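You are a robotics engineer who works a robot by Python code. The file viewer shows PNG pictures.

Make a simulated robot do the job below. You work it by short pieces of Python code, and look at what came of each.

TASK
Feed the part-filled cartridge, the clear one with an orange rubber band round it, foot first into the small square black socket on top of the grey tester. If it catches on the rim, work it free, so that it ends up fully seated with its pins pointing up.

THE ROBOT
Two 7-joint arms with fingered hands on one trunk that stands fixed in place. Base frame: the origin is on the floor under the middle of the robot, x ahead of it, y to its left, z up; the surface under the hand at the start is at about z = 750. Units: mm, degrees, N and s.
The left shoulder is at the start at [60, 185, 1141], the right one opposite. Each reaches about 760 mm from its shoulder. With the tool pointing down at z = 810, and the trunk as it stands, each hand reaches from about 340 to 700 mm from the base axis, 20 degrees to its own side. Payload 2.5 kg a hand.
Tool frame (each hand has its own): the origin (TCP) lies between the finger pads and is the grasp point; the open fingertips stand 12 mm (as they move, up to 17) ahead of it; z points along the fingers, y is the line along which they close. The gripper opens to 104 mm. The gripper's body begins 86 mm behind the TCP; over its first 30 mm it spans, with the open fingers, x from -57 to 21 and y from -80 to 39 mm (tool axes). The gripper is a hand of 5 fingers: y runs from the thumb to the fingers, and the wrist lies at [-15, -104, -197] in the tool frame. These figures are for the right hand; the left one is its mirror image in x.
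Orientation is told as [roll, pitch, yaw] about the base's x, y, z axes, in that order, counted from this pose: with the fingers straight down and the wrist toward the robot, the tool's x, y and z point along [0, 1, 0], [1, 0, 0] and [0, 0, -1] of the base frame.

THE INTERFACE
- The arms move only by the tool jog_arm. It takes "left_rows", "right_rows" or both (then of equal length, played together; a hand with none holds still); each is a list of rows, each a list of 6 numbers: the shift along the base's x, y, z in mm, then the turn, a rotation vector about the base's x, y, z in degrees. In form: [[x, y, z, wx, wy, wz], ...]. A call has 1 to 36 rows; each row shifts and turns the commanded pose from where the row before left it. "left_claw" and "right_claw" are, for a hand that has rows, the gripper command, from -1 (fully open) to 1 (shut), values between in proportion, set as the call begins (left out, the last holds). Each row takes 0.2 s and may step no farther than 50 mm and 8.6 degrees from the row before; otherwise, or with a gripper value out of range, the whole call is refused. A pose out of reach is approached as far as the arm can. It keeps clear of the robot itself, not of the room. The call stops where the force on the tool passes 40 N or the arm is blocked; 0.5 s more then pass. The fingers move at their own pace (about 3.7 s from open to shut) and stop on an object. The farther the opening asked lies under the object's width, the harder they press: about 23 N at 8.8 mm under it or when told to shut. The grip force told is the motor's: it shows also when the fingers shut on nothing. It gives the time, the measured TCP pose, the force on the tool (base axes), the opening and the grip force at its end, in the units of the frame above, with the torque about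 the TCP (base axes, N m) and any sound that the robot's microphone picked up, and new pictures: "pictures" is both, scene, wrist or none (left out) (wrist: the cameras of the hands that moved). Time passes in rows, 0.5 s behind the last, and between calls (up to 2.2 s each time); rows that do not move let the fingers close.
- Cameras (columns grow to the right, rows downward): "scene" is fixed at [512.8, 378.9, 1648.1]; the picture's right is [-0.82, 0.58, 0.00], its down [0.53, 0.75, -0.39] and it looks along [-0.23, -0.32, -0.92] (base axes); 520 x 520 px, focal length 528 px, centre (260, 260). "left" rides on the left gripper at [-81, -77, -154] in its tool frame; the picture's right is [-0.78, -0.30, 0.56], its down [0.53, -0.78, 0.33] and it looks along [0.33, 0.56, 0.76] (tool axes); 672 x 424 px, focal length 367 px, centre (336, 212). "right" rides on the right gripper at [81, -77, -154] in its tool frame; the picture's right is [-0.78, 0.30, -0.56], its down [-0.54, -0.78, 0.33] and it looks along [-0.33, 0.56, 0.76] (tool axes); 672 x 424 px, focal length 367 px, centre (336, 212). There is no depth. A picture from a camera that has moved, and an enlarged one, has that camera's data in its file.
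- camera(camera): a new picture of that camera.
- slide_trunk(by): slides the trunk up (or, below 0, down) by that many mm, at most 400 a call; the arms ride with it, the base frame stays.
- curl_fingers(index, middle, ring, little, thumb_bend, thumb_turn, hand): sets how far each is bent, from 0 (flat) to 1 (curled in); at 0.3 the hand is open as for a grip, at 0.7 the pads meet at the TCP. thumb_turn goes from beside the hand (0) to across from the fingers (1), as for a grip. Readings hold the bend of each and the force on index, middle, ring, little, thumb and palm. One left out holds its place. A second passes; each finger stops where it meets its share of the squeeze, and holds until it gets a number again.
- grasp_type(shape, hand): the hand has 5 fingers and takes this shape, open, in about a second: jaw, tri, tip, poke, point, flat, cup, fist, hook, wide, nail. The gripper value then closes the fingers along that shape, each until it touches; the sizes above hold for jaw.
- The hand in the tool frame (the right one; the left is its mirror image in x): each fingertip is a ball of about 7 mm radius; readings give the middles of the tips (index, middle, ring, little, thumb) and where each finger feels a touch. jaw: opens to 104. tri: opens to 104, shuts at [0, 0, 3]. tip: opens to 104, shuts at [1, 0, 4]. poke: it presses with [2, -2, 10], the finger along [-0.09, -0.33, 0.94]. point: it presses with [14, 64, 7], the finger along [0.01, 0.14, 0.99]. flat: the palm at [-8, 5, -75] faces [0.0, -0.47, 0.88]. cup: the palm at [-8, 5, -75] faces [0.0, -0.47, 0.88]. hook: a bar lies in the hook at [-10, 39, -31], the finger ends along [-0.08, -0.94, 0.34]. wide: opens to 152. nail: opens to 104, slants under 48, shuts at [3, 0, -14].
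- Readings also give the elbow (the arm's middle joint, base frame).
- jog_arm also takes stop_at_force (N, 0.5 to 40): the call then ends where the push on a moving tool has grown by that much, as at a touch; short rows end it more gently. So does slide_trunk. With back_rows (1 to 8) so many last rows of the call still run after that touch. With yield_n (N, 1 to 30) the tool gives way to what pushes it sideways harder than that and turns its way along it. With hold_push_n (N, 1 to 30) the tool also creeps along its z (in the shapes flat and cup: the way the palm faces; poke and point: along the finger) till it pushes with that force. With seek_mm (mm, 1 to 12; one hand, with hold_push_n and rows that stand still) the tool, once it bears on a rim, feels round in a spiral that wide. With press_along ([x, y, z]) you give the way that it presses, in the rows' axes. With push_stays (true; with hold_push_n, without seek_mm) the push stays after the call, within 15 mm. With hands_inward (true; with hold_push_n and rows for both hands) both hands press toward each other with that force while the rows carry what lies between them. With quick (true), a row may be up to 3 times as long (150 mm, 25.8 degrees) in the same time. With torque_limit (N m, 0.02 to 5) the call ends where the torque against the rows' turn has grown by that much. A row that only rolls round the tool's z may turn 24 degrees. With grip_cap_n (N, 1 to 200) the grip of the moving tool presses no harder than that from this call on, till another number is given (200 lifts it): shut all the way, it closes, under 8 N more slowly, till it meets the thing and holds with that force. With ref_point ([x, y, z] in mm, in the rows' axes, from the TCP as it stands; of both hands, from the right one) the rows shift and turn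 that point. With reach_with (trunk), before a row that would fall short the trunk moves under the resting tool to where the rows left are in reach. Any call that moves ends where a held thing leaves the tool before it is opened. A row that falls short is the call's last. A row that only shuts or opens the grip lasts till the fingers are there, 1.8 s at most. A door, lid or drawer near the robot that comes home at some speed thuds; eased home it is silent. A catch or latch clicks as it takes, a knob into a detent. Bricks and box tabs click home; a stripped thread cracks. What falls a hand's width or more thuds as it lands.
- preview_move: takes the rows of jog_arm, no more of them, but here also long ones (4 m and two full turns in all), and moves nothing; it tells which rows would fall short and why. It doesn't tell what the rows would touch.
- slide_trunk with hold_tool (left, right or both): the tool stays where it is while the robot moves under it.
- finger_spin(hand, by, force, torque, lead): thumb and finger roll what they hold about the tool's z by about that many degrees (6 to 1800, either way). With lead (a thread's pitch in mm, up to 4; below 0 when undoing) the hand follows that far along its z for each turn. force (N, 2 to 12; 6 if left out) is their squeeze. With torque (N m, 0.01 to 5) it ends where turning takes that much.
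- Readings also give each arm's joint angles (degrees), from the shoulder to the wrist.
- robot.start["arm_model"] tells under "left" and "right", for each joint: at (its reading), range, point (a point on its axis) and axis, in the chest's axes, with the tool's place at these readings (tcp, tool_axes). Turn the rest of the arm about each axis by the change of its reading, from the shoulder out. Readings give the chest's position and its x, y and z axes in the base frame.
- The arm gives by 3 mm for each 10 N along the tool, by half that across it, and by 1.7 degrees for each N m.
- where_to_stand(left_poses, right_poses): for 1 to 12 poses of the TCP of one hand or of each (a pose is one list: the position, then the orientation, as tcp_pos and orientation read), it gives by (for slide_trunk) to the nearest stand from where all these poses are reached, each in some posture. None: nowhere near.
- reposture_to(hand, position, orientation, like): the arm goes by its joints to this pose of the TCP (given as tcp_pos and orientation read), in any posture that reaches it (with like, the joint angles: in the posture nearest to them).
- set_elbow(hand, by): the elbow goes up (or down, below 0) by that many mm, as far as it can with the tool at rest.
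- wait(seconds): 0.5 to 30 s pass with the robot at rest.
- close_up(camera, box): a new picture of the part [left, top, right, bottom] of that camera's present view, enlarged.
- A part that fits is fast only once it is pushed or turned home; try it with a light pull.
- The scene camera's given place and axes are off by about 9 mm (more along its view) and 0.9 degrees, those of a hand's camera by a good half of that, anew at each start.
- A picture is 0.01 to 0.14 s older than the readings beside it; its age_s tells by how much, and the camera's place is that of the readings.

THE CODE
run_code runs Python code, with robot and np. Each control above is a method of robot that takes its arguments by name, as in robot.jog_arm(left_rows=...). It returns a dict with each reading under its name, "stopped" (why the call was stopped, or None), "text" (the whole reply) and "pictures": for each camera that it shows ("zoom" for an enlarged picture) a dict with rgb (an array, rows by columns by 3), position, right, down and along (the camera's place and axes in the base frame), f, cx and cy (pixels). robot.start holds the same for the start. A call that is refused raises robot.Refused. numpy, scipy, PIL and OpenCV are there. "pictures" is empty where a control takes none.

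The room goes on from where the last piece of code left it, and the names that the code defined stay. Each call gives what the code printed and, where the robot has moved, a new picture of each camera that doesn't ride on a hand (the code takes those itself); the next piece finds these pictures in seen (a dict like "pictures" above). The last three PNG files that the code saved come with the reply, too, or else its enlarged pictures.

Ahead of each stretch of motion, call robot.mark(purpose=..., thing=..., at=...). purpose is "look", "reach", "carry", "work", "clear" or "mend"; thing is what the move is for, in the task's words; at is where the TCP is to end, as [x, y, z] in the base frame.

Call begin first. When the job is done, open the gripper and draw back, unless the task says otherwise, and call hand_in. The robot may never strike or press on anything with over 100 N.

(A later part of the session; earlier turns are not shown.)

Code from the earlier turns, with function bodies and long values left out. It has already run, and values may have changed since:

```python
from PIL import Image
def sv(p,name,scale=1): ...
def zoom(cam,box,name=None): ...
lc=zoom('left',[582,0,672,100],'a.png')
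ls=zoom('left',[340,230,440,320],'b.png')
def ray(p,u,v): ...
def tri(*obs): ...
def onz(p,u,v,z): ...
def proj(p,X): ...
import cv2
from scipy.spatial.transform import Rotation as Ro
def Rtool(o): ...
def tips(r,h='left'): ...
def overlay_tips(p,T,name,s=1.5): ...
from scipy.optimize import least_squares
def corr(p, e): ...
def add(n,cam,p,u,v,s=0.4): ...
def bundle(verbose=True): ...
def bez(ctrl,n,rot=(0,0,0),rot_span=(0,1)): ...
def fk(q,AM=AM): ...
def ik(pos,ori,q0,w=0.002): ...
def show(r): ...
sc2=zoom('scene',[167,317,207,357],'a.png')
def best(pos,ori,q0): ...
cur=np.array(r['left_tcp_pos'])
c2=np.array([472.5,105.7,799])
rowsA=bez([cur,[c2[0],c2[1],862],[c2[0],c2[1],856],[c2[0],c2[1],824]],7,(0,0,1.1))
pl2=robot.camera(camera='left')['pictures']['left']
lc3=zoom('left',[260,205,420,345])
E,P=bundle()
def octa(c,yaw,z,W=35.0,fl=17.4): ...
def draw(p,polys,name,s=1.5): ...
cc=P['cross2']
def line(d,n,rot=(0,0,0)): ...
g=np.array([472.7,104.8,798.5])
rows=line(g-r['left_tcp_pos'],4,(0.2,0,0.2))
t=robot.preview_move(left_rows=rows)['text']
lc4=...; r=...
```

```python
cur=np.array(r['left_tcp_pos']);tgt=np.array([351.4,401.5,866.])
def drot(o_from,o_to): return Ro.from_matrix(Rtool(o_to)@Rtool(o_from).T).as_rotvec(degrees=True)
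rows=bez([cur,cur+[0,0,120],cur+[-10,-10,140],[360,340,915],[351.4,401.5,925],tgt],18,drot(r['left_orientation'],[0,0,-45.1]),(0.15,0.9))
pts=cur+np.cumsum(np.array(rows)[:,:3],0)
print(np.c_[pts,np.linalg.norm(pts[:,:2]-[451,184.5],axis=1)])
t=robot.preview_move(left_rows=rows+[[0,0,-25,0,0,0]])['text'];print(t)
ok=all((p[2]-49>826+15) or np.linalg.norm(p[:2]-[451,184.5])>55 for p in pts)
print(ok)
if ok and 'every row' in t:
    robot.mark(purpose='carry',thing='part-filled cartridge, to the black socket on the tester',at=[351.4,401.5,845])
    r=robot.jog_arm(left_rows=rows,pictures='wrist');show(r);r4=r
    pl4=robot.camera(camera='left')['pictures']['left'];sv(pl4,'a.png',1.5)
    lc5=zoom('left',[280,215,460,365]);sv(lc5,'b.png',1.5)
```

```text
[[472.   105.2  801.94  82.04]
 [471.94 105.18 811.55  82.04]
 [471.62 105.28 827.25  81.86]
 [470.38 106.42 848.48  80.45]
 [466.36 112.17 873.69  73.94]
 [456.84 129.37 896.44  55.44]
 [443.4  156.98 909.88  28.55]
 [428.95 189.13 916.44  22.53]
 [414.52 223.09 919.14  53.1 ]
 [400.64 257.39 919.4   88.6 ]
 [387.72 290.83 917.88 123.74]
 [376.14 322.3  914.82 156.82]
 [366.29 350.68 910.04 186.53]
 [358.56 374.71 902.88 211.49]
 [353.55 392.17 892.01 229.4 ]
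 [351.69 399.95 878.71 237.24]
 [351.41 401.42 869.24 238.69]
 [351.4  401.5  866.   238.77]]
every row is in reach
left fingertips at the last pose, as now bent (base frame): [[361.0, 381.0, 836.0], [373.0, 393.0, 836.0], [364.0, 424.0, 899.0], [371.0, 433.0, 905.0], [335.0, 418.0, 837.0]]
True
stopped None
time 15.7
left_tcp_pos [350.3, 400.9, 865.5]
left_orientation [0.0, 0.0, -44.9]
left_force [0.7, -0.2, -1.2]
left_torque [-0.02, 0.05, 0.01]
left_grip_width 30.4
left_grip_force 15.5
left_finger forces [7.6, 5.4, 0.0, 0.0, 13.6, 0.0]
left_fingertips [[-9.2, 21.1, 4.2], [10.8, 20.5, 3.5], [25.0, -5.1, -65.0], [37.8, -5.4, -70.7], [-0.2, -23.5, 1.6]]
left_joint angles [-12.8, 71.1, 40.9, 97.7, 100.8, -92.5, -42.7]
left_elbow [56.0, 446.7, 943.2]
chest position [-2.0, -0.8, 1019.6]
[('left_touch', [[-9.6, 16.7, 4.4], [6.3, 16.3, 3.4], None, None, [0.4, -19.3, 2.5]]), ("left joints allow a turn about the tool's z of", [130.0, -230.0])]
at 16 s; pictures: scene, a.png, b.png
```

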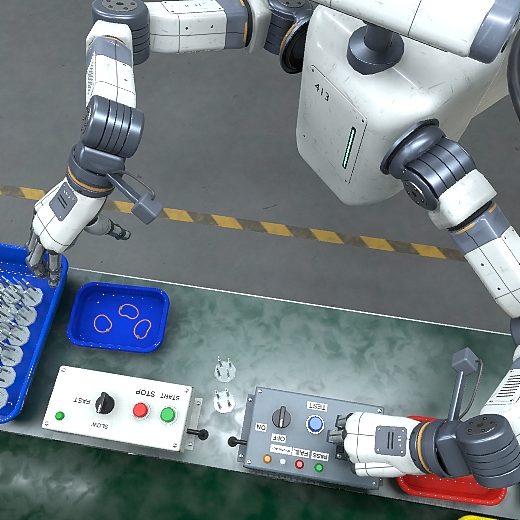

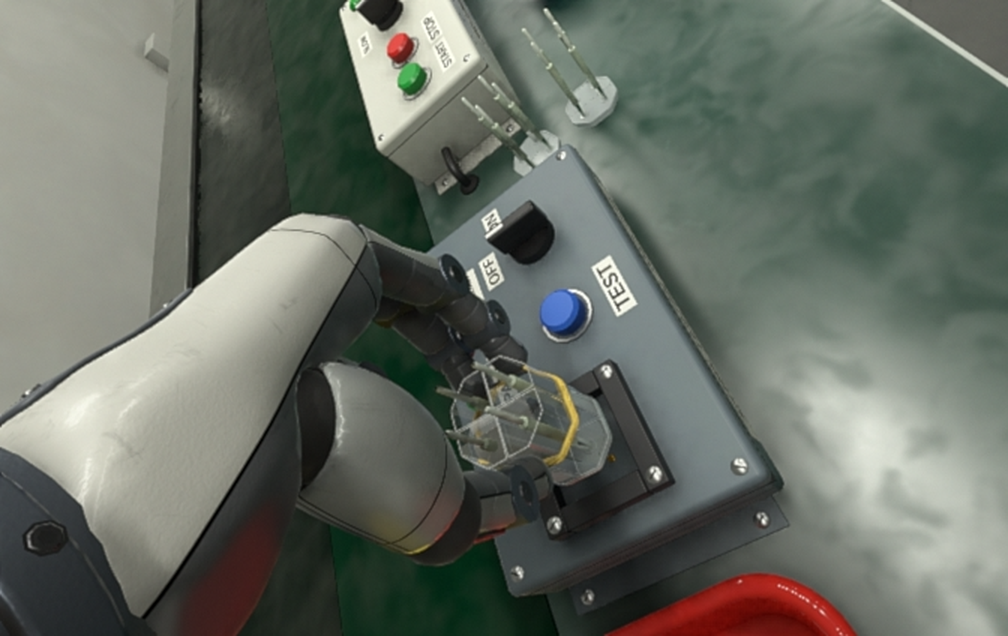

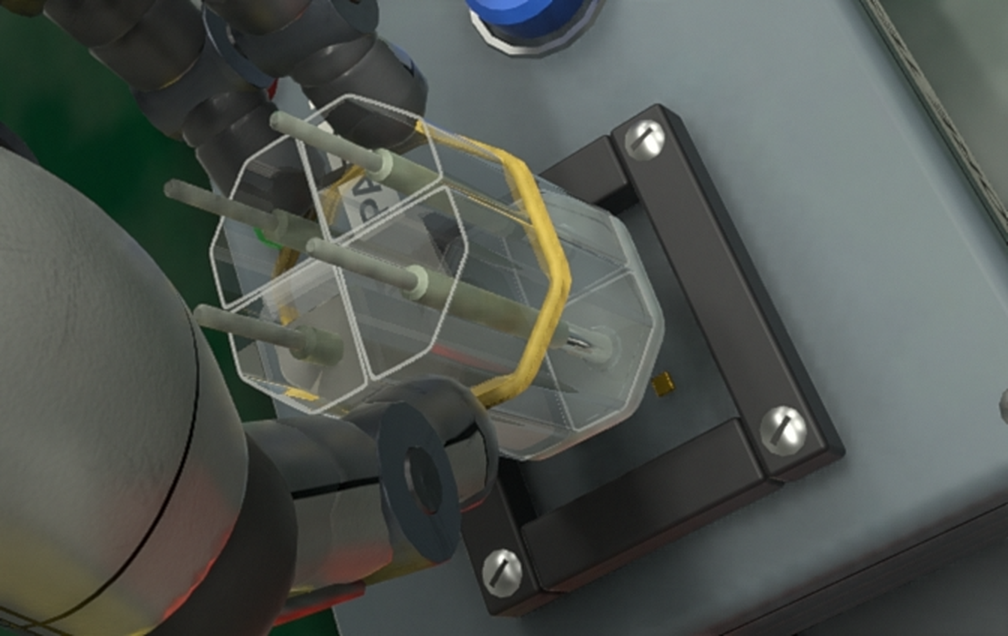

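```python
for n,b in [('s_TL',(645,139)),('s_TR',(783,429)),('s_BR',(502,572)),('c_TR',(664,384))]:
    print(n,proj(corr(lc5,E['l']),P[n])*1.5,b)
    add(n,'l',lc5,b[0]/1.5,b[1]/1.5,0.6)
for n,b in [('t1',(561,155)),('w1',(466,59)),('w2',(380,137))]: add(n,'l',pl4,b[0]/1.5,b[1]/1.5,0.8)
E,P=bundle()
sock=np.mean([P[k] for k in ('s_TL','s_TR','s_BL','s_BR')],0);print('sock',sock)
# cartridge pose fit
def model(H,hp,W=35.0):
    o=octa(np.zeros(3),0,H,W-0.6,17.2)
    return o
# features in lc3 (standing on the table), lc4 (gripped), lc5 (now); local x = tool x, local y = toward thumb
feat={'lc3':(lc3,dict(v6=(471,277),v5=(574,210),v4=(651,233),v3=(702,357),v2=(671,455),v1=(555,520),v0=(480,487),v7=(440,366),cr=(563,356),pa=(517,239),pb=(565,363),pc=(452,430),pd=(413,307),f4=(823,320),f3=(873,427),f2=(847,506))),
'lc4':(lc4,dict(v6=(406,290),v5=(518,216),v4=(598,240),v3=(646,378),v2=(608,486),v1=(487,554),v0=(404,520),v7=(371,387),cr=(503,381),pa=(444,243),pb=(484,379),pc=(364,451),pd=(330,317),f4=(803,343),f3=(856,462),f2=(824,551))),
'lc5':(lc5,dict(v6=(246,163),v5=(349,95),v4=(424,118),v3=(466,248),v2=(432,349),v1=(316,412),v0=(241,380),v7=(212,254),cr=(333,249),pa=(278,120),pb=(315,248),pc=(202,315),pd=(172,188),f4=(619,216),f3=(665,324),f2=(634,412)))}
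def mpts(H,hp,Wf):
    o=octa(np.zeros(3),0,H,34.4,17.2);f=octa(np.zeros(3),0,0,Wf,17.2)
    M={f'v{i}':o[(i+1)%8] for i in range(8)};M.update({f'f{i}':f[(i+1)%8] for i in range(8)})
    a=8.15;M.update(cr=[0,0,H],pa=[-a,-a,hp],pb=[-a,a,hp],pc=[a,a,hp],pd=[a,-a,hp]);return M
M=mpts(55,73,35);Rz=Ro.from_euler('z',13.7,degrees=True).as_matrix()
print({k:(proj(corr(lc3,E['l']),Rz@np.array(v)+[472.7,104.7,750])*1.5).round() for k,v in M.items()})
```

```text
s_TL [641.31 134.71] (645, 139)
s_TR [780.62 428.66] (783, 429)
s_BR [494.29 571.88] (502, 572)
c_TR [659.39 382.41] (664, 384)
cost 26.026876451901032 81
{'s': array([  0.61, -10.05, -15.19,   0.62,  -0.15,   0.37]), 'l': array([-0.2 ,  0.6 , -4.31, -0.06,  0.14,  0.07]), 'r': array([-0.24,  0.35, 14.42, -0.16,  0.51,  0.  ])} [2.9  2.33 1.03 0.17 0.21 0.11 0.61 0.69 0.98 0.12 0.12 0.14 0.99 0.99
 1.45 0.24 0.21 0.12]
c_BL [362.08 403.34 795.11] [0.73 0.59 1.53]
c_BR [350.39 414.87 795.25] [0.72 0.61 1.55]
c_TL [350.45 391.79 795.08] [0.71 0.58 1.55]
c_TR [338.75 403.15 795.42] [0.67 0.45 1.33]
cross [416.45  77.07 803.33] [0.96 0.84 1.67]
cross2 [473.09 104.64 804.39] [0.96 0.84 2.04]
green [566.   199.89 817.54] [0.98 0.65 1.38]
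lamp [705.26 101.46 812.72] [1.46 0.93 2.44]
left [425.76  71.56 823.2 ] [0.84 0.69 1.33]
p2far [466.85  95.33 822.86] [0.92 0.87 1.84]
p2left [482.95  98.98 821.99] [0.95 0.8  1.71]
p2right [462.93 111.17 822.48] [0.9  0.77 1.87]
p2white [478.94 115.04 822.28] [0.93 0.71 1.72]
red [597.65 169.22 816.22] [1.   0.68 1.35]
right [406.29  84.31 823.18] [0.83 0.68 1.33]
s_BL [385.1  403.   804.07] [0.7  0.53 1.05]
s_BR [350.34 437.59 804.06] [0.65 0.46 1.04]
s_TL [350.32 368.5  804.05] [0.62 0.43 1.03]
s_TR [315.82 403.03 804.12] [0.61 0.44 1.04]
t1 [425.82 251.88 792.9 ] [0.74 0.51 1.12]
t2 [502.72 329.27 792.9 ] [0.81 0.56 1.15]
w1 [522.48 184.43 808.24] [0.89 0.61 1.11]
w2 [581.75 243.79 808.3 ] [0.9  0.64 1.11]
w3 [518.44 200.49 750.27] [1.03 0.67 1.51]
w4 [565.16 247.53 750.28] [1.06 0.68 1.51]
w5 [667.84  39.37 808.09] [1.43 1.03 2.68]
w6 [727.69  99.12 808.21] [1.57 0.98 2.55]
white [422.48  87.81 823.22] [0.84 0.67 1.33]
res Lt l [-0.24 -1.7 ]
res w1 l [ 0.26 -1.5 ]
sock [350.39 403.03 804.08]
{'v0': array([477., 483.]), 'v1': array([554., 517.]), 'v2': array([671., 452.]), 'v3': array([703., 352.]), 'v4': array([651., 229.]), 'v5': array([573., 206.]), 'v6': array([469., 272.]), 'v7': array([437., 361.]), 'f0': array([679., 530.]), 'f1': array([752., 561.]), 'f2': array([852., 508.]), 'f3': array([879., 422.]), 'f4': array([829., 318.]), 'f5': array([755., 295.]), 'f6': array([664., 349.]), 'f7': array([639., 426.]), 'cr': array([564., 357.]), 'pa': array([517., 234.]), 'pb': array([562., 357.]), 'pc': array([450., 424.]), 'pd': array([410., 302.])}
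at 16 s; pictures: none, as the robot has not moved
```

```python
def mpts2(x):
    H,hp,Wf,fl,flf,W=x
    o=octa(np.zeros(3),0,H,W,fl);f=octa(np.zeros(3),0,0,Wf,flf)
    M={f'v{i}':o[(i+1)%8] for i in range(8)};M.update({f'f{i}':f[(i+1)%8] for i in range(8)})
    a=8.2;M.update(cr=[0,0,H],pa=[-a,-a,hp],pb=[-a,a,hp],pc=[a,a,hp],pd=[a,-a,hp]);return M
def pose_R(y): return Ro.from_rotvec([y[3],y[4],0],degrees=True).as_matrix()@Ro.from_euler('z',y[5],degrees=True).as_matrix()
def fres(M,y,p,F):
    pc=corr(p,E['l']);Rm=pose_R(y)
    return np.ravel([(proj(pc,Rm@np.array(M[k])+y[:3])*1.5-uv)/2 for k,uv in F.items()])
def res(x):
    M=mpts2(x[:6]);out=[]
    for i,(k,(p,F)) in enumerate(feat.items()): out+=list(fres(M,x[6+6*i:12+6*i],p,F))
    out+=[x[9]/0.2,x[10]/0.2,(x[8]-750)/1.0]
    return np.array(out)
x0=np.r_[55,73,35,17,17,34.4, 472.7,104.7,750,0,0,13.7, 472.7,104.7,750,0,0,13.7, 350,402,817,0,0,45]
sol=least_squares(res,x0);sd=np.sqrt(np.diag(np.linalg.inv(sol.jac.T@sol.jac)))
print(sol.cost,len(sol.fun));print(sol.x.reshape(-1,6));print(sd.reshape(-1,6))
dims=sol.x[:6];y5=sol.x[-6:]
l5=corr(lc5,E['l'])
zr=802.6
print('rim',[onz(l5,u/1.5,v/1.5,zr) for u,v in [(610,137),(738,419),(521,527)]])
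def sq(c,yaw,z,W): return octa(c,yaw,z,W,W)
draw(l5,[sq(sock,45,zr,38),sq(sock,45,794.6,38),octa(y5[:3],y5[5],zr,dims[2],dims[4])],'a.png')
```

```text
20.80508128211084 99
[[ 53.    70.84  34.89  17.32  17.59  34.49]
 [473.58 104.67 750.11   0.06   0.13  13.76]
 [472.61 105.11 749.99   0.58   0.23  12.82]
 [350.05 400.89 816.76  -0.04   0.86  43.86]]
[[0.42 0.5  0.31 0.13 0.23 0.18]
 [0.4  0.26 0.87 0.14 0.17 0.25]
 [0.49 0.32 0.96 0.2  0.27 0.24]
 [0.57 0.17 0.98 0.17 0.3  0.26]]
rim [array([356.94, 369.57, 802.6 ]), array([323.13, 403.84, 802.6 ]), array([350.22, 430.36, 802.6 ])]
at 16 s; pictures: a.png
```

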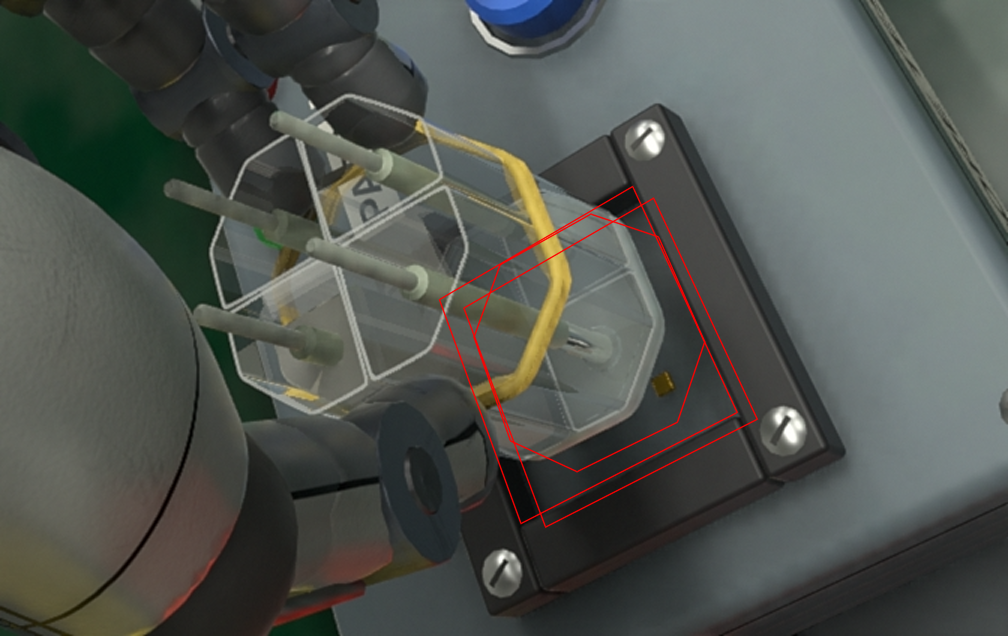

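```python
robot.mark(purpose='work',thing='part-filled cartridge, foot first into the black socket',at=[350,403.2,843.3])
c=np.array([0.3,2.3,0,0,-0.8,1.1])
rows=[(c*w+[0,0,dz,0,0,0]).tolist() for w,dz in [(0.45,-2.5),(0.45,-4),(0.1,-4),(0,-3),(0,-2.5),(0,-2.5),(0,-2),(0,-1.5),(0,-1.5),(0,-1),(0,-1),(0,-1)]]
r=robot.jog_arm(left_rows=rows,ref_point=[0,0,-49],stop_at_force=5,pictures='wrist');show(r);r5=r
lc6=zoom('left',[280,215,460,365]);sv(lc6,'b.png',1.5)
```

```text
stopped stopped in row 11 (left hand): the force on the tool changed by as much as was asked; the commanded pose now lies on the row's line, as far along as the tool got
time 18.4
left_tcp_pos [352.4, 403.6, 844.1]
left_orientation [0.4, -0.8, -44.2]
left_force [-0.4, 0.2, 2.0]
left_torque [0.03, 0.05, 0.0]
left_grip_width 29.9
left_grip_force 15.0
left_finger forces [7.8, 6.1, 0.0, 0.0, 13.9, 0.0]
left_fingertips [[-9.0, 20.0, 4.0], [7.2, 19.7, 3.1], [25.0, -5.1, -65.0], [37.8, -5.4, -70.7], [0.0, -24.4, 3.2]]
left_joint angles [-13.8, 67.7, 40.4, 98.2, 98.2, -90.6, -44.5]
left_elbow [52.2, 440.2, 929.1]
chest position [-2.1, -0.8, 1019.5]
[('left_touch', [[-8.9, 15.5, 4.0], [4.7, 16.1, 2.1], None, None, [-1.3, -18.8, 2.5]]), ("left joints allow a turn about the tool's z of", [30.0, -230.0]), ('stopped in row 11 (left hand)', "the force on the tool changed by as much as was asked; the commanded pose now lies on the row's line, as far along as the tool got")]
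at 18 s; pictures: scene, b.png
```

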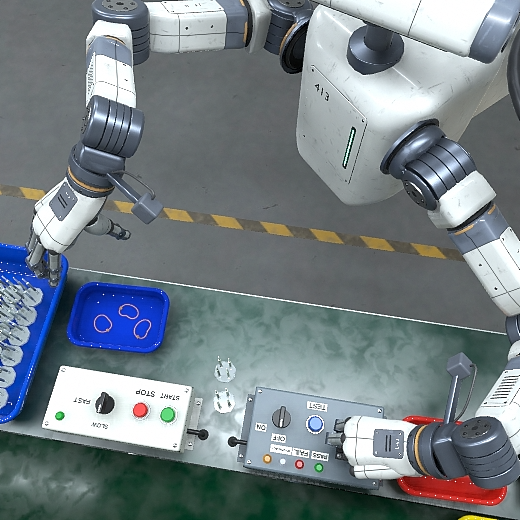

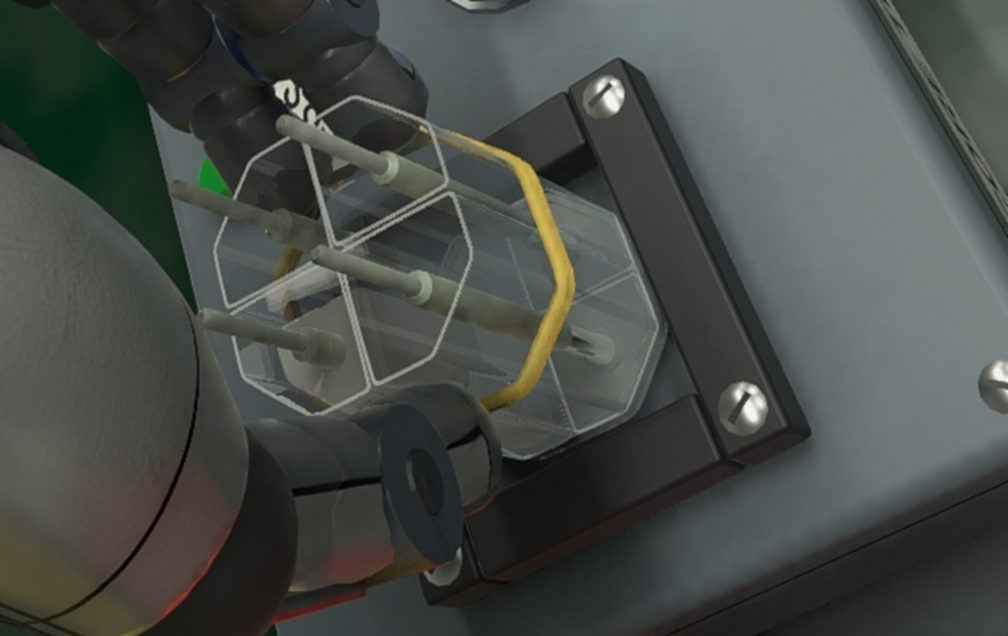

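```python
robot.mark(purpose='work',thing='part-filled cartridge, pressed home in the black socket',at=[352.4,403.6,843.5])
r=robot.jog_arm(left_rows=[[0]*6]*4,hold_push_n=8,pictures='wrist');show(r);r6=r
lc7=zoom('left',[280,215,460,365]);sv(lc7,'b.png',1.5)
F6=dict(v6=(251,163),v5=(356,97),v4=(431,122),v3=(471,255),v2=(436,355),v1=(318,415),v0=(245,381),v7=(216,254),cr=(338,254),pa=(284,124),pb=(320,256),pc=(206,319),pd=(177,189),f3=(666,326),f2=(634,417))
s6=least_squares(lambda y:fres(mpts2(dims),y,lc6,F6),[350,403,795,0,0,45]);print(s6.x,s6.cost)
l6=corr(lc6,E['l']);print([onz(l6,u/1.5,v/1.5,804.08)-P[n] for n,(u,v) in [('s_TL',(604,97)),('s_TR',(743,408))]])
```

```text
stopped None
time 19.4
left_tcp_pos [350.4, 402.0, 841.6]
left_orientation [0.5, -0.9, -44.2]
left_force [0.2, 0.2, 8.7]
left_torque [0.08, 0.1, -0.01]
left_grip_width 29.9
left_grip_force 14.7
left_finger forces [7.7, 6.4, 0.1, 0.0, 14.6, 0.1]
left_fingertips [[-9.0, 20.0, 4.0], [7.2, 19.7, 3.1], [25.0, -5.1, -65.0], [37.8, -5.4, -70.7], [0.0, -24.4, 3.2]]
left_joint angles [-13.8, 67.5, 40.4, 98.3, 98.0, -90.4, -44.5]
left_elbow [53.8, 439.0, 928.3]
chest position [-2.3, -1.1, 1019.6]
[('left_mean force', [0.52, 0.72, 5.56]), ('left_touch', [[-9.4, 16.4, 4.7], [4.5, 15.2, 2.4], None, None, [-0.5, -19.7, 2.5]]), ('right_mean force', [0.04, -0.13, 0.11]), ("left joints allow a turn about the tool's z of", [30.0, -230.0])]
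[353.43 404.46 796.74  -0.35  -0.66  43.36] 11.562978654341924
[array([1.71, 2.05, 0.03]), array([ 1.76,  2.01, -0.04])]
at 19 s; pictures: scene, b.png
```

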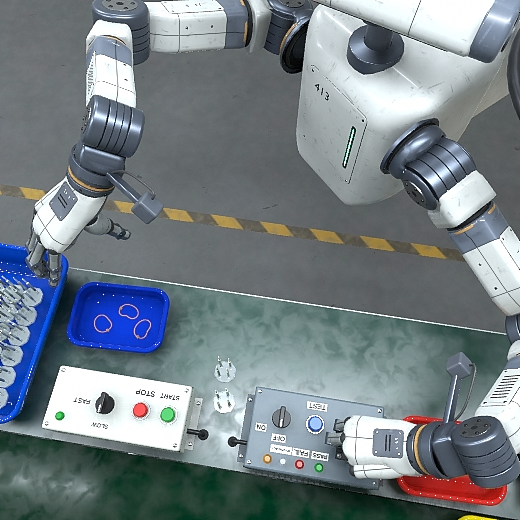

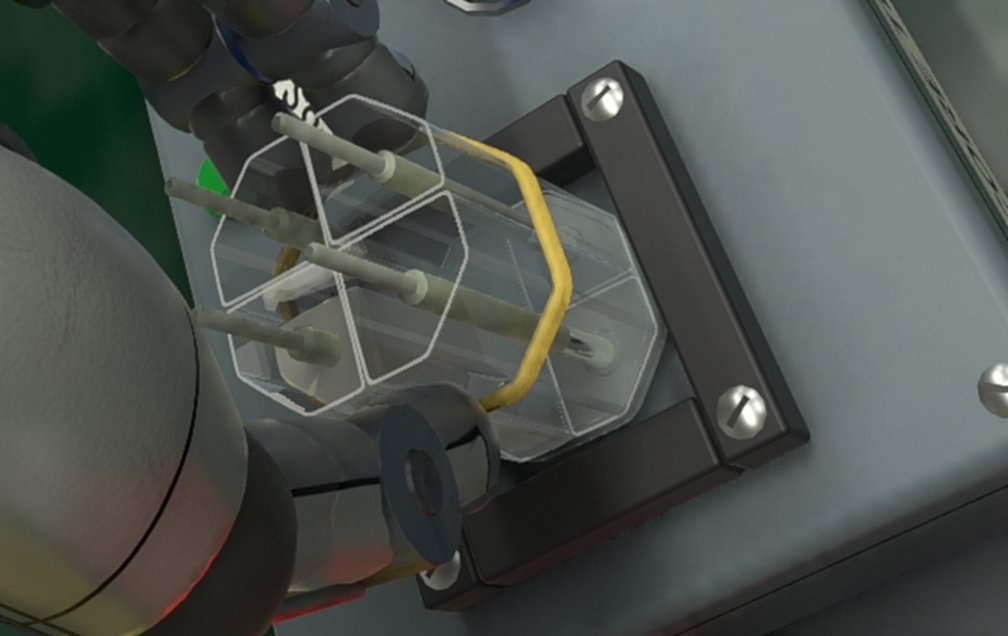

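```python
cur=np.array(r['left_tcp_pos']);end=np.array([305,400,955.])
rows=bez([cur,cur+[0,0,75],cur+[0,0,105],end],9)
print(cur+np.cumsum(np.array(rows)[:,:3],0))
t=robot.preview_move(left_rows=rows)['text'];print(t)
robot.mark(purpose='clear',thing='part-filled cartridge, seated in the black socket',at=end.tolist())
r=robot.jog_arm(left_rows=[[0]*6],left_claw=-0.15,pictures='wrist');show(r);sv(r['pictures']['left'],'c.png')
if 'every row' in t and r['left_grip_width']>50:
    r=robot.jog_arm(left_rows=rows,pictures='wrist');show(r)
    sf=zoom('scene',[325,408,390,473],'a.png')
    pl9=robot.camera(camera='left')['pictures']['left'];sv(pl9,'b.png',1.5)
```

```text
[[350.4  402.   845.71]
 [350.38 402.   857.53]
 [350.19 401.99 875.64]
 [349.15 401.94 897.83]
 [345.37 401.78 921.13]
 [335.16 401.33 940.62]
 [320.28 400.67 950.67]
 [309.02 400.18 954.17]
 [305.   400.   955.  ]]
every row is in reach
left fingertips at the last pose, as now bent (base frame): [[314.0, 380.0, 949.0], [326.0, 393.0, 950.0], [319.0, 423.0, 1018.0], [327.0, 431.0, 1024.0], [289.0, 417.0, 949.0]]
stopped None
time 21.8
left_tcp_pos [350.4, 401.1, 844.3]
left_orientation [0.3, -0.8, -44.2]
left_force [0.0, -0.7, 0.1]
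left_torque [0.03, -0.02, 0.02]
left_grip_width 59.5
left_grip_force 0.0
left_finger forces [0.1, 0.1, 0.0, 0.0, 0.0, 0.1]
left_fingertips [[-9.5, 37.4, 3.6], [8.1, 37.1, 4.1], [25.1, -5.4, -57.0], [37.8, -8.6, -62.2], [-0.5, -38.5, 4.0]]
left_joint angles [-13.7, 67.6, 40.4, 98.3, 98.2, -90.7, -44.3]
left_elbow [53.8, 439.0, 928.3]
chest position [-2.0, -0.8, 1019.6]
[('left_mean force', [-0.05, 0.03, 0.11]), ('right_mean force', [0.03, 0.02, 0.07]), ("left joints allow a turn about the tool's z of", [30.0, -230.0])]
stopped None
time 24.1
left_tcp_pos [303.7, 399.5, 951.9]
left_orientation [0.3, -1.0, -44.1]
left_force [-0.5, 0.3, 0.2]
left_torque [-0.02, 0.02, -0.03]
left_grip_width 59.6
left_grip_force 0.1
left_finger forces [0.0, 0.0, 0.0, 0.0, 0.0, 0.1]
left_fingertips [[-9.5, 37.4, 3.6], [8.1, 37.1, 4.1], [24.9, -7.2, -54.9], [37.8, -8.6, -62.2], [-0.5, -38.5, 4.0]]
left_joint angles [-5.5, 73.0, 54.1, 100.0, 105.4, -109.5, -32.6]
left_elbow [65.8, 447.9, 952.1]
chest position [-2.0, -0.8, 1019.6]
[("left joints allow a turn about the tool's z of", [120.0, -90.0])]
at 24 s; pictures: scene, c.png, a.png, b.png
```

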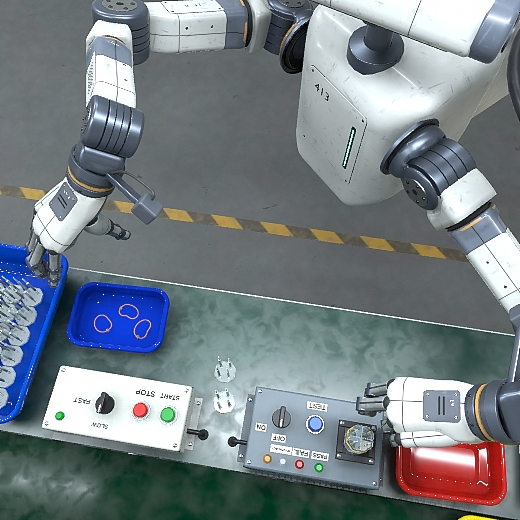

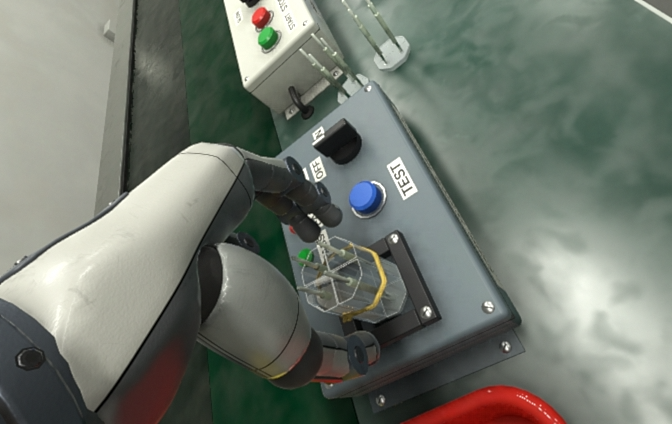

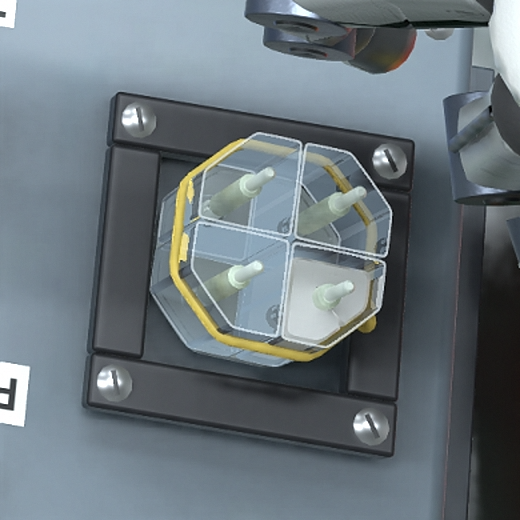

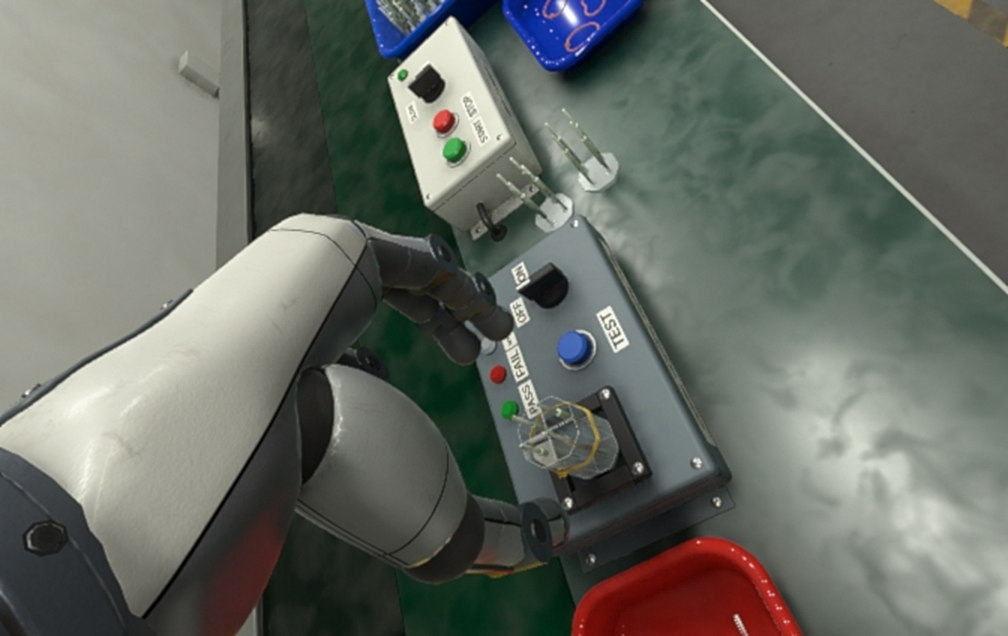

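```python
lf=zoom('left',[325,245,445,350]);lfc=corr(lf,E['l']);sfc=corr(sf,E['s'])
topc=onz(sfc,292,237,794.8+dims[0]);print('top centre if seated',topc,'socket',sock)
polys=[octa(topc,44,794.8+dims[0],34.5,17.3),octa(topc,44,794.8),sq(sock,45,804.08,48.9)]
draw(lfc,polys,'a.png');draw(sfc,polys,'b.png')
```

```text
top centre if seated [349.09 401.54 847.8 ] socket [350.39 403.03 804.08]
at 24 s; pictures: a.png, b.png
```

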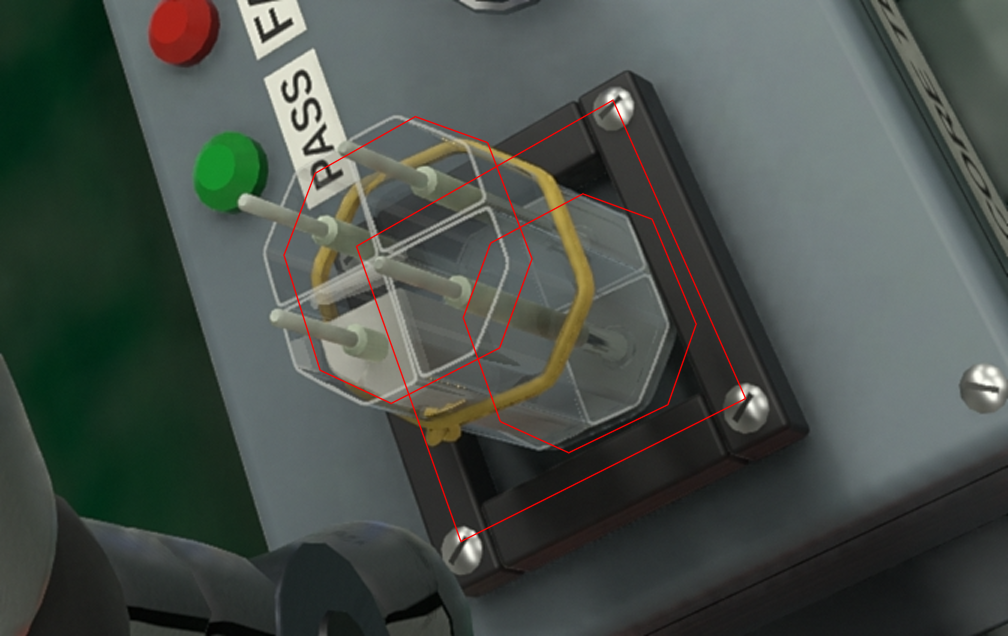

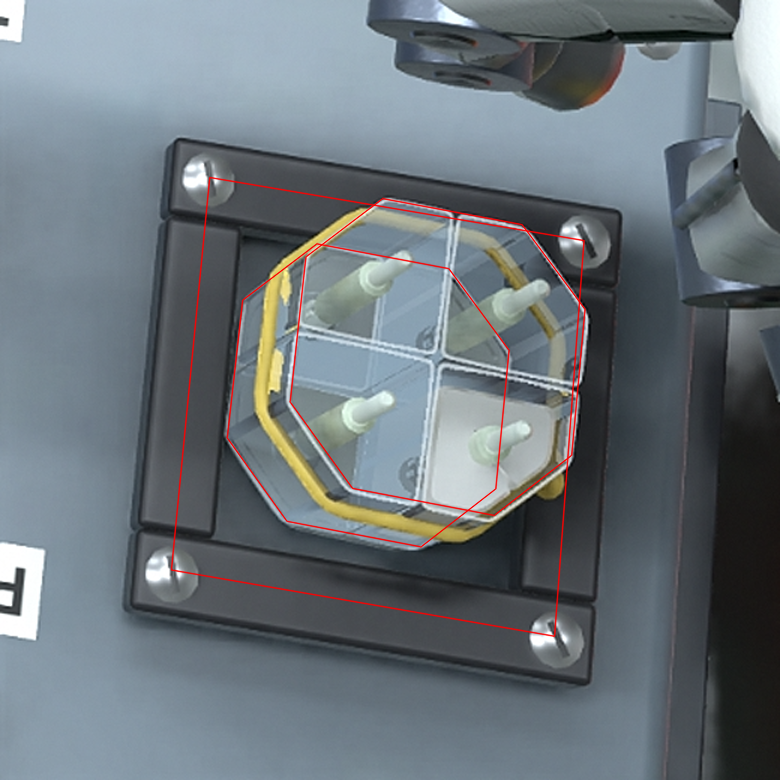

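```python
def crop(p,box,name,s=4):
    im=Image.fromarray(np.asarray(p['rgb']).astype(np.uint8)).crop(box)
    a=np.asarray(im.resize((im.width*s,im.height*s),Image.BICUBIC)).astype(float)
    a=255*(a/255)**0.65
    Image.fromarray(a.astype(np.uint8)).save(name)
lg=zoom('left',[372,275,432,330]);
a=np.asarray(lg['rgb']).astype(float);Image.fromarray((255*(a/255)**0.6).astype(np.uint8)).resize((1008,636),Image.BICUBIC).save('a.png')
crop(lc,(460,220,672,400),'b.png',4)
crop(ls,(160,40,500,390),'c.png',3)
```

```text
at 24 s; pictures: a.png, b.png, c.png
```

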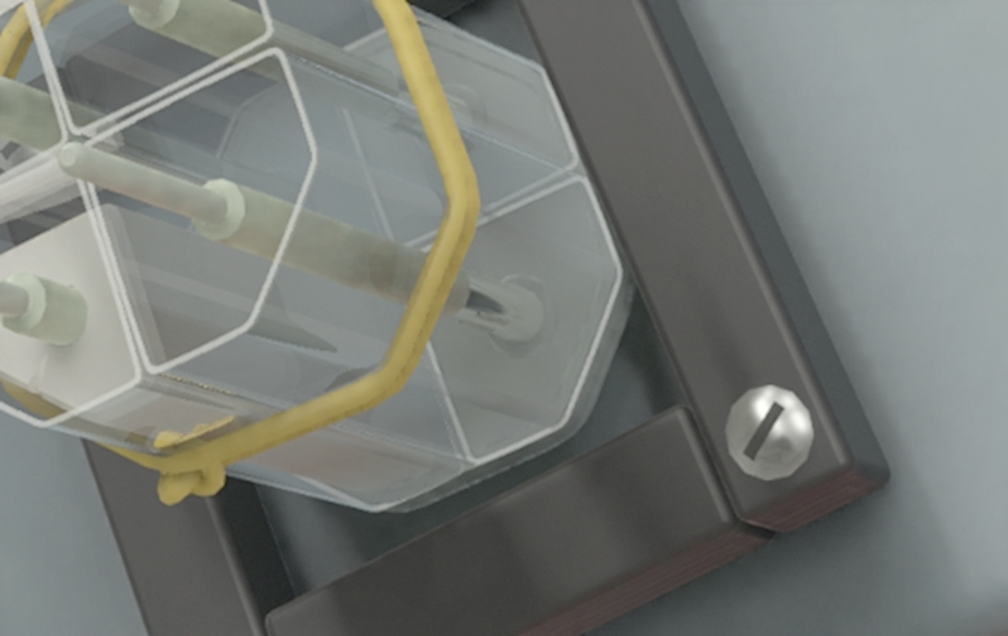

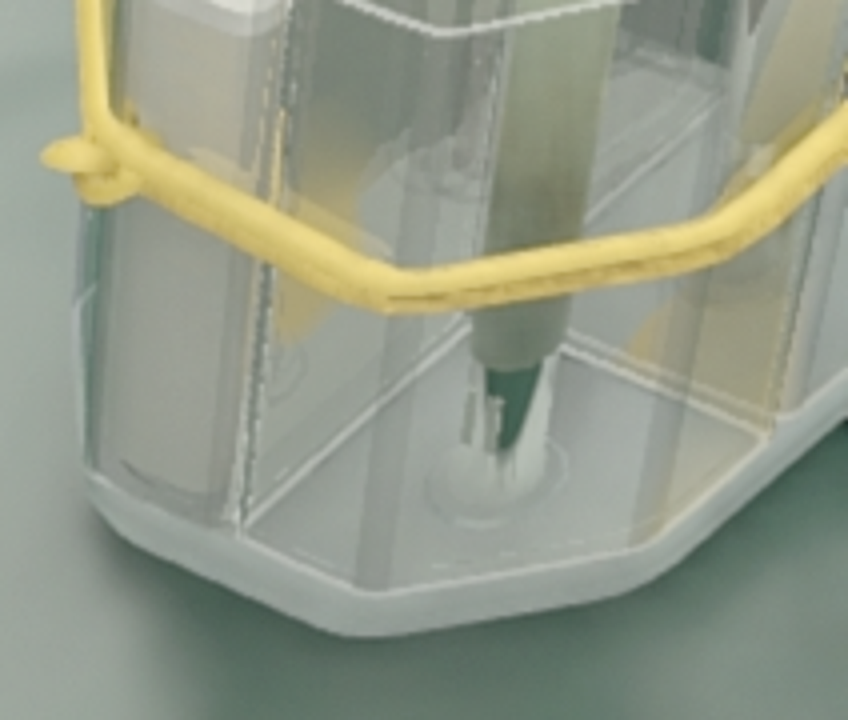

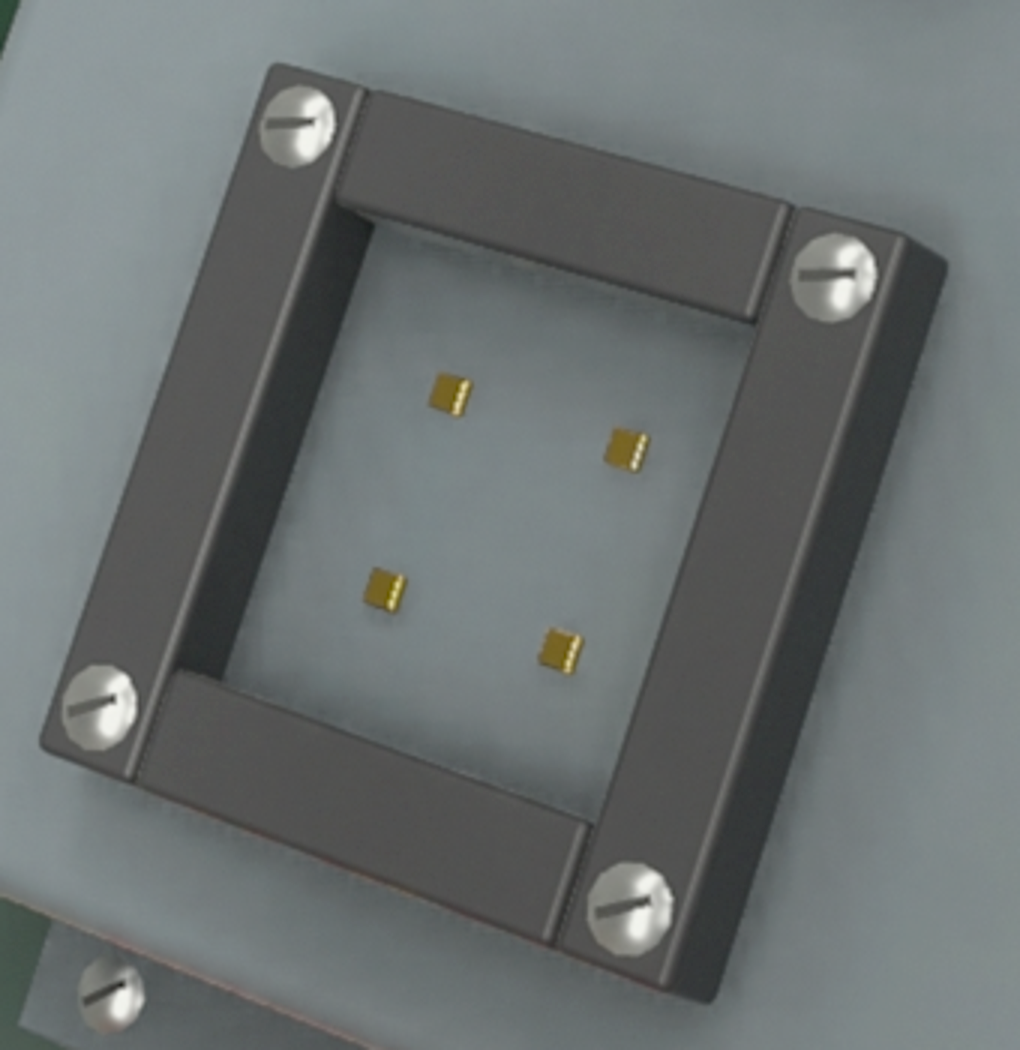

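```python
Ff=dict(v6=(294,173),v5=(395,117),v4=(471,141),v3=(508,260),v2=(477,346),v1=(366,404),v0=(294,367),v7=(263,254),cr=(383,257),pa=(343,148),pb=(381,265),pc=(277,317),pd=(245,202))
Fs=dict(v6=(193,268),v5=(203,170),v4=(256,132),v3=(350,152),v2=(391,210),v1=(381,304),v0=(328,347),v7=(235,327),cr=(292,237),pa=(268,173),pb=(361,191),pc=(348,287),pd=(258,267))
# scene vertices re-ordered to the model's by nearest projection
M=mpts2(dims);y0=np.array([350,402,796,0,0,44.])
pr={k:proj(sfc,pose_R(y0)@np.array(v)+y0[:3]) for k,v in M.items() if k[0]!='f'}
Fs2={}
for k,uv in Fs.items():
    kk=min([q for q in pr if q[0]==k[0]],key=lambda q:np.linalg.norm(pr[q]-uv));Fs2[kk]=uv
scrL={'s_TL':(613,107),'s_TR':(746,407),'s_BR':(462,550)};scrS={'s_TL':(138,119),'s_TR':(389,160),'s_BL':(114,383),'s_BR':(371,427)}
def rr(x):
    y=x[:6];a=dict(lfc);a['position']=lfc['position']+x[6:9];b=dict(sfc);b['position']=sfc['position']+x[9:12];Rm=pose_R(y);o=[];k_=x[12]
    for k,uv in Ff.items(): o+=list((proj(a,k_*Rm@np.array(M[k])+y[:3])*1.5-uv)/2)
    for k,uv in Fs2.items(): o+=list((proj(b,k_*Rm@np.array(M[k])+y[:3])-uv)/1.2)
    for k,uv in scrL.items(): o+=list((proj(a,P[k])*1.5-uv)/1.5)
    for k,uv in scrS.items(): o+=list((proj(b,P[k])-uv)/1)
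    g=corr(lg,E['l']);g['position']=a['position']
    for k,uv in dict(f2=(578,432),f3=(640,280)).items(): o+=list((proj(g,k_*Rm@np.array(M[k])+y[:3])*1.5-uv)/4)
    return np.r_[o,x[6:12]/2,(k_-1)/0.02]
s=least_squares(rr,np.r_[y0,np.zeros(6),1]);print(s.x,s.cost,np.sqrt(np.diag(np.linalg.inv(s.jac.T@s.jac))))
print('contacts z',np.mean([P[k][2] for k in P if k.startswith('c_')]))
```

```text
[349.86 401.53 799.7    0.09   0.1   43.19   0.25  -1.11   0.36  -0.78
  -0.05  -3.04   1.  ] 26.166020324834786 [0.24 0.19 0.32 0.18 0.22 0.16 0.43 0.09 0.86 0.28 0.09 1.43 0.  ]
contacts z 795.2150123150675
at 24 s; pictures: none, as the robot has not moved
```

```python
lh=zoom('left',[330,190,500,390]);sv(lh,'a.png',2)
sh=zoom('scene',[295,395,395,495]);sv(sh,'b.png',2)
li=zoom('left',[270,50,430,170]);sv(li,'c.png',2)
```

```text
at 24 s; pictures: a.png, b.png, c.png
```

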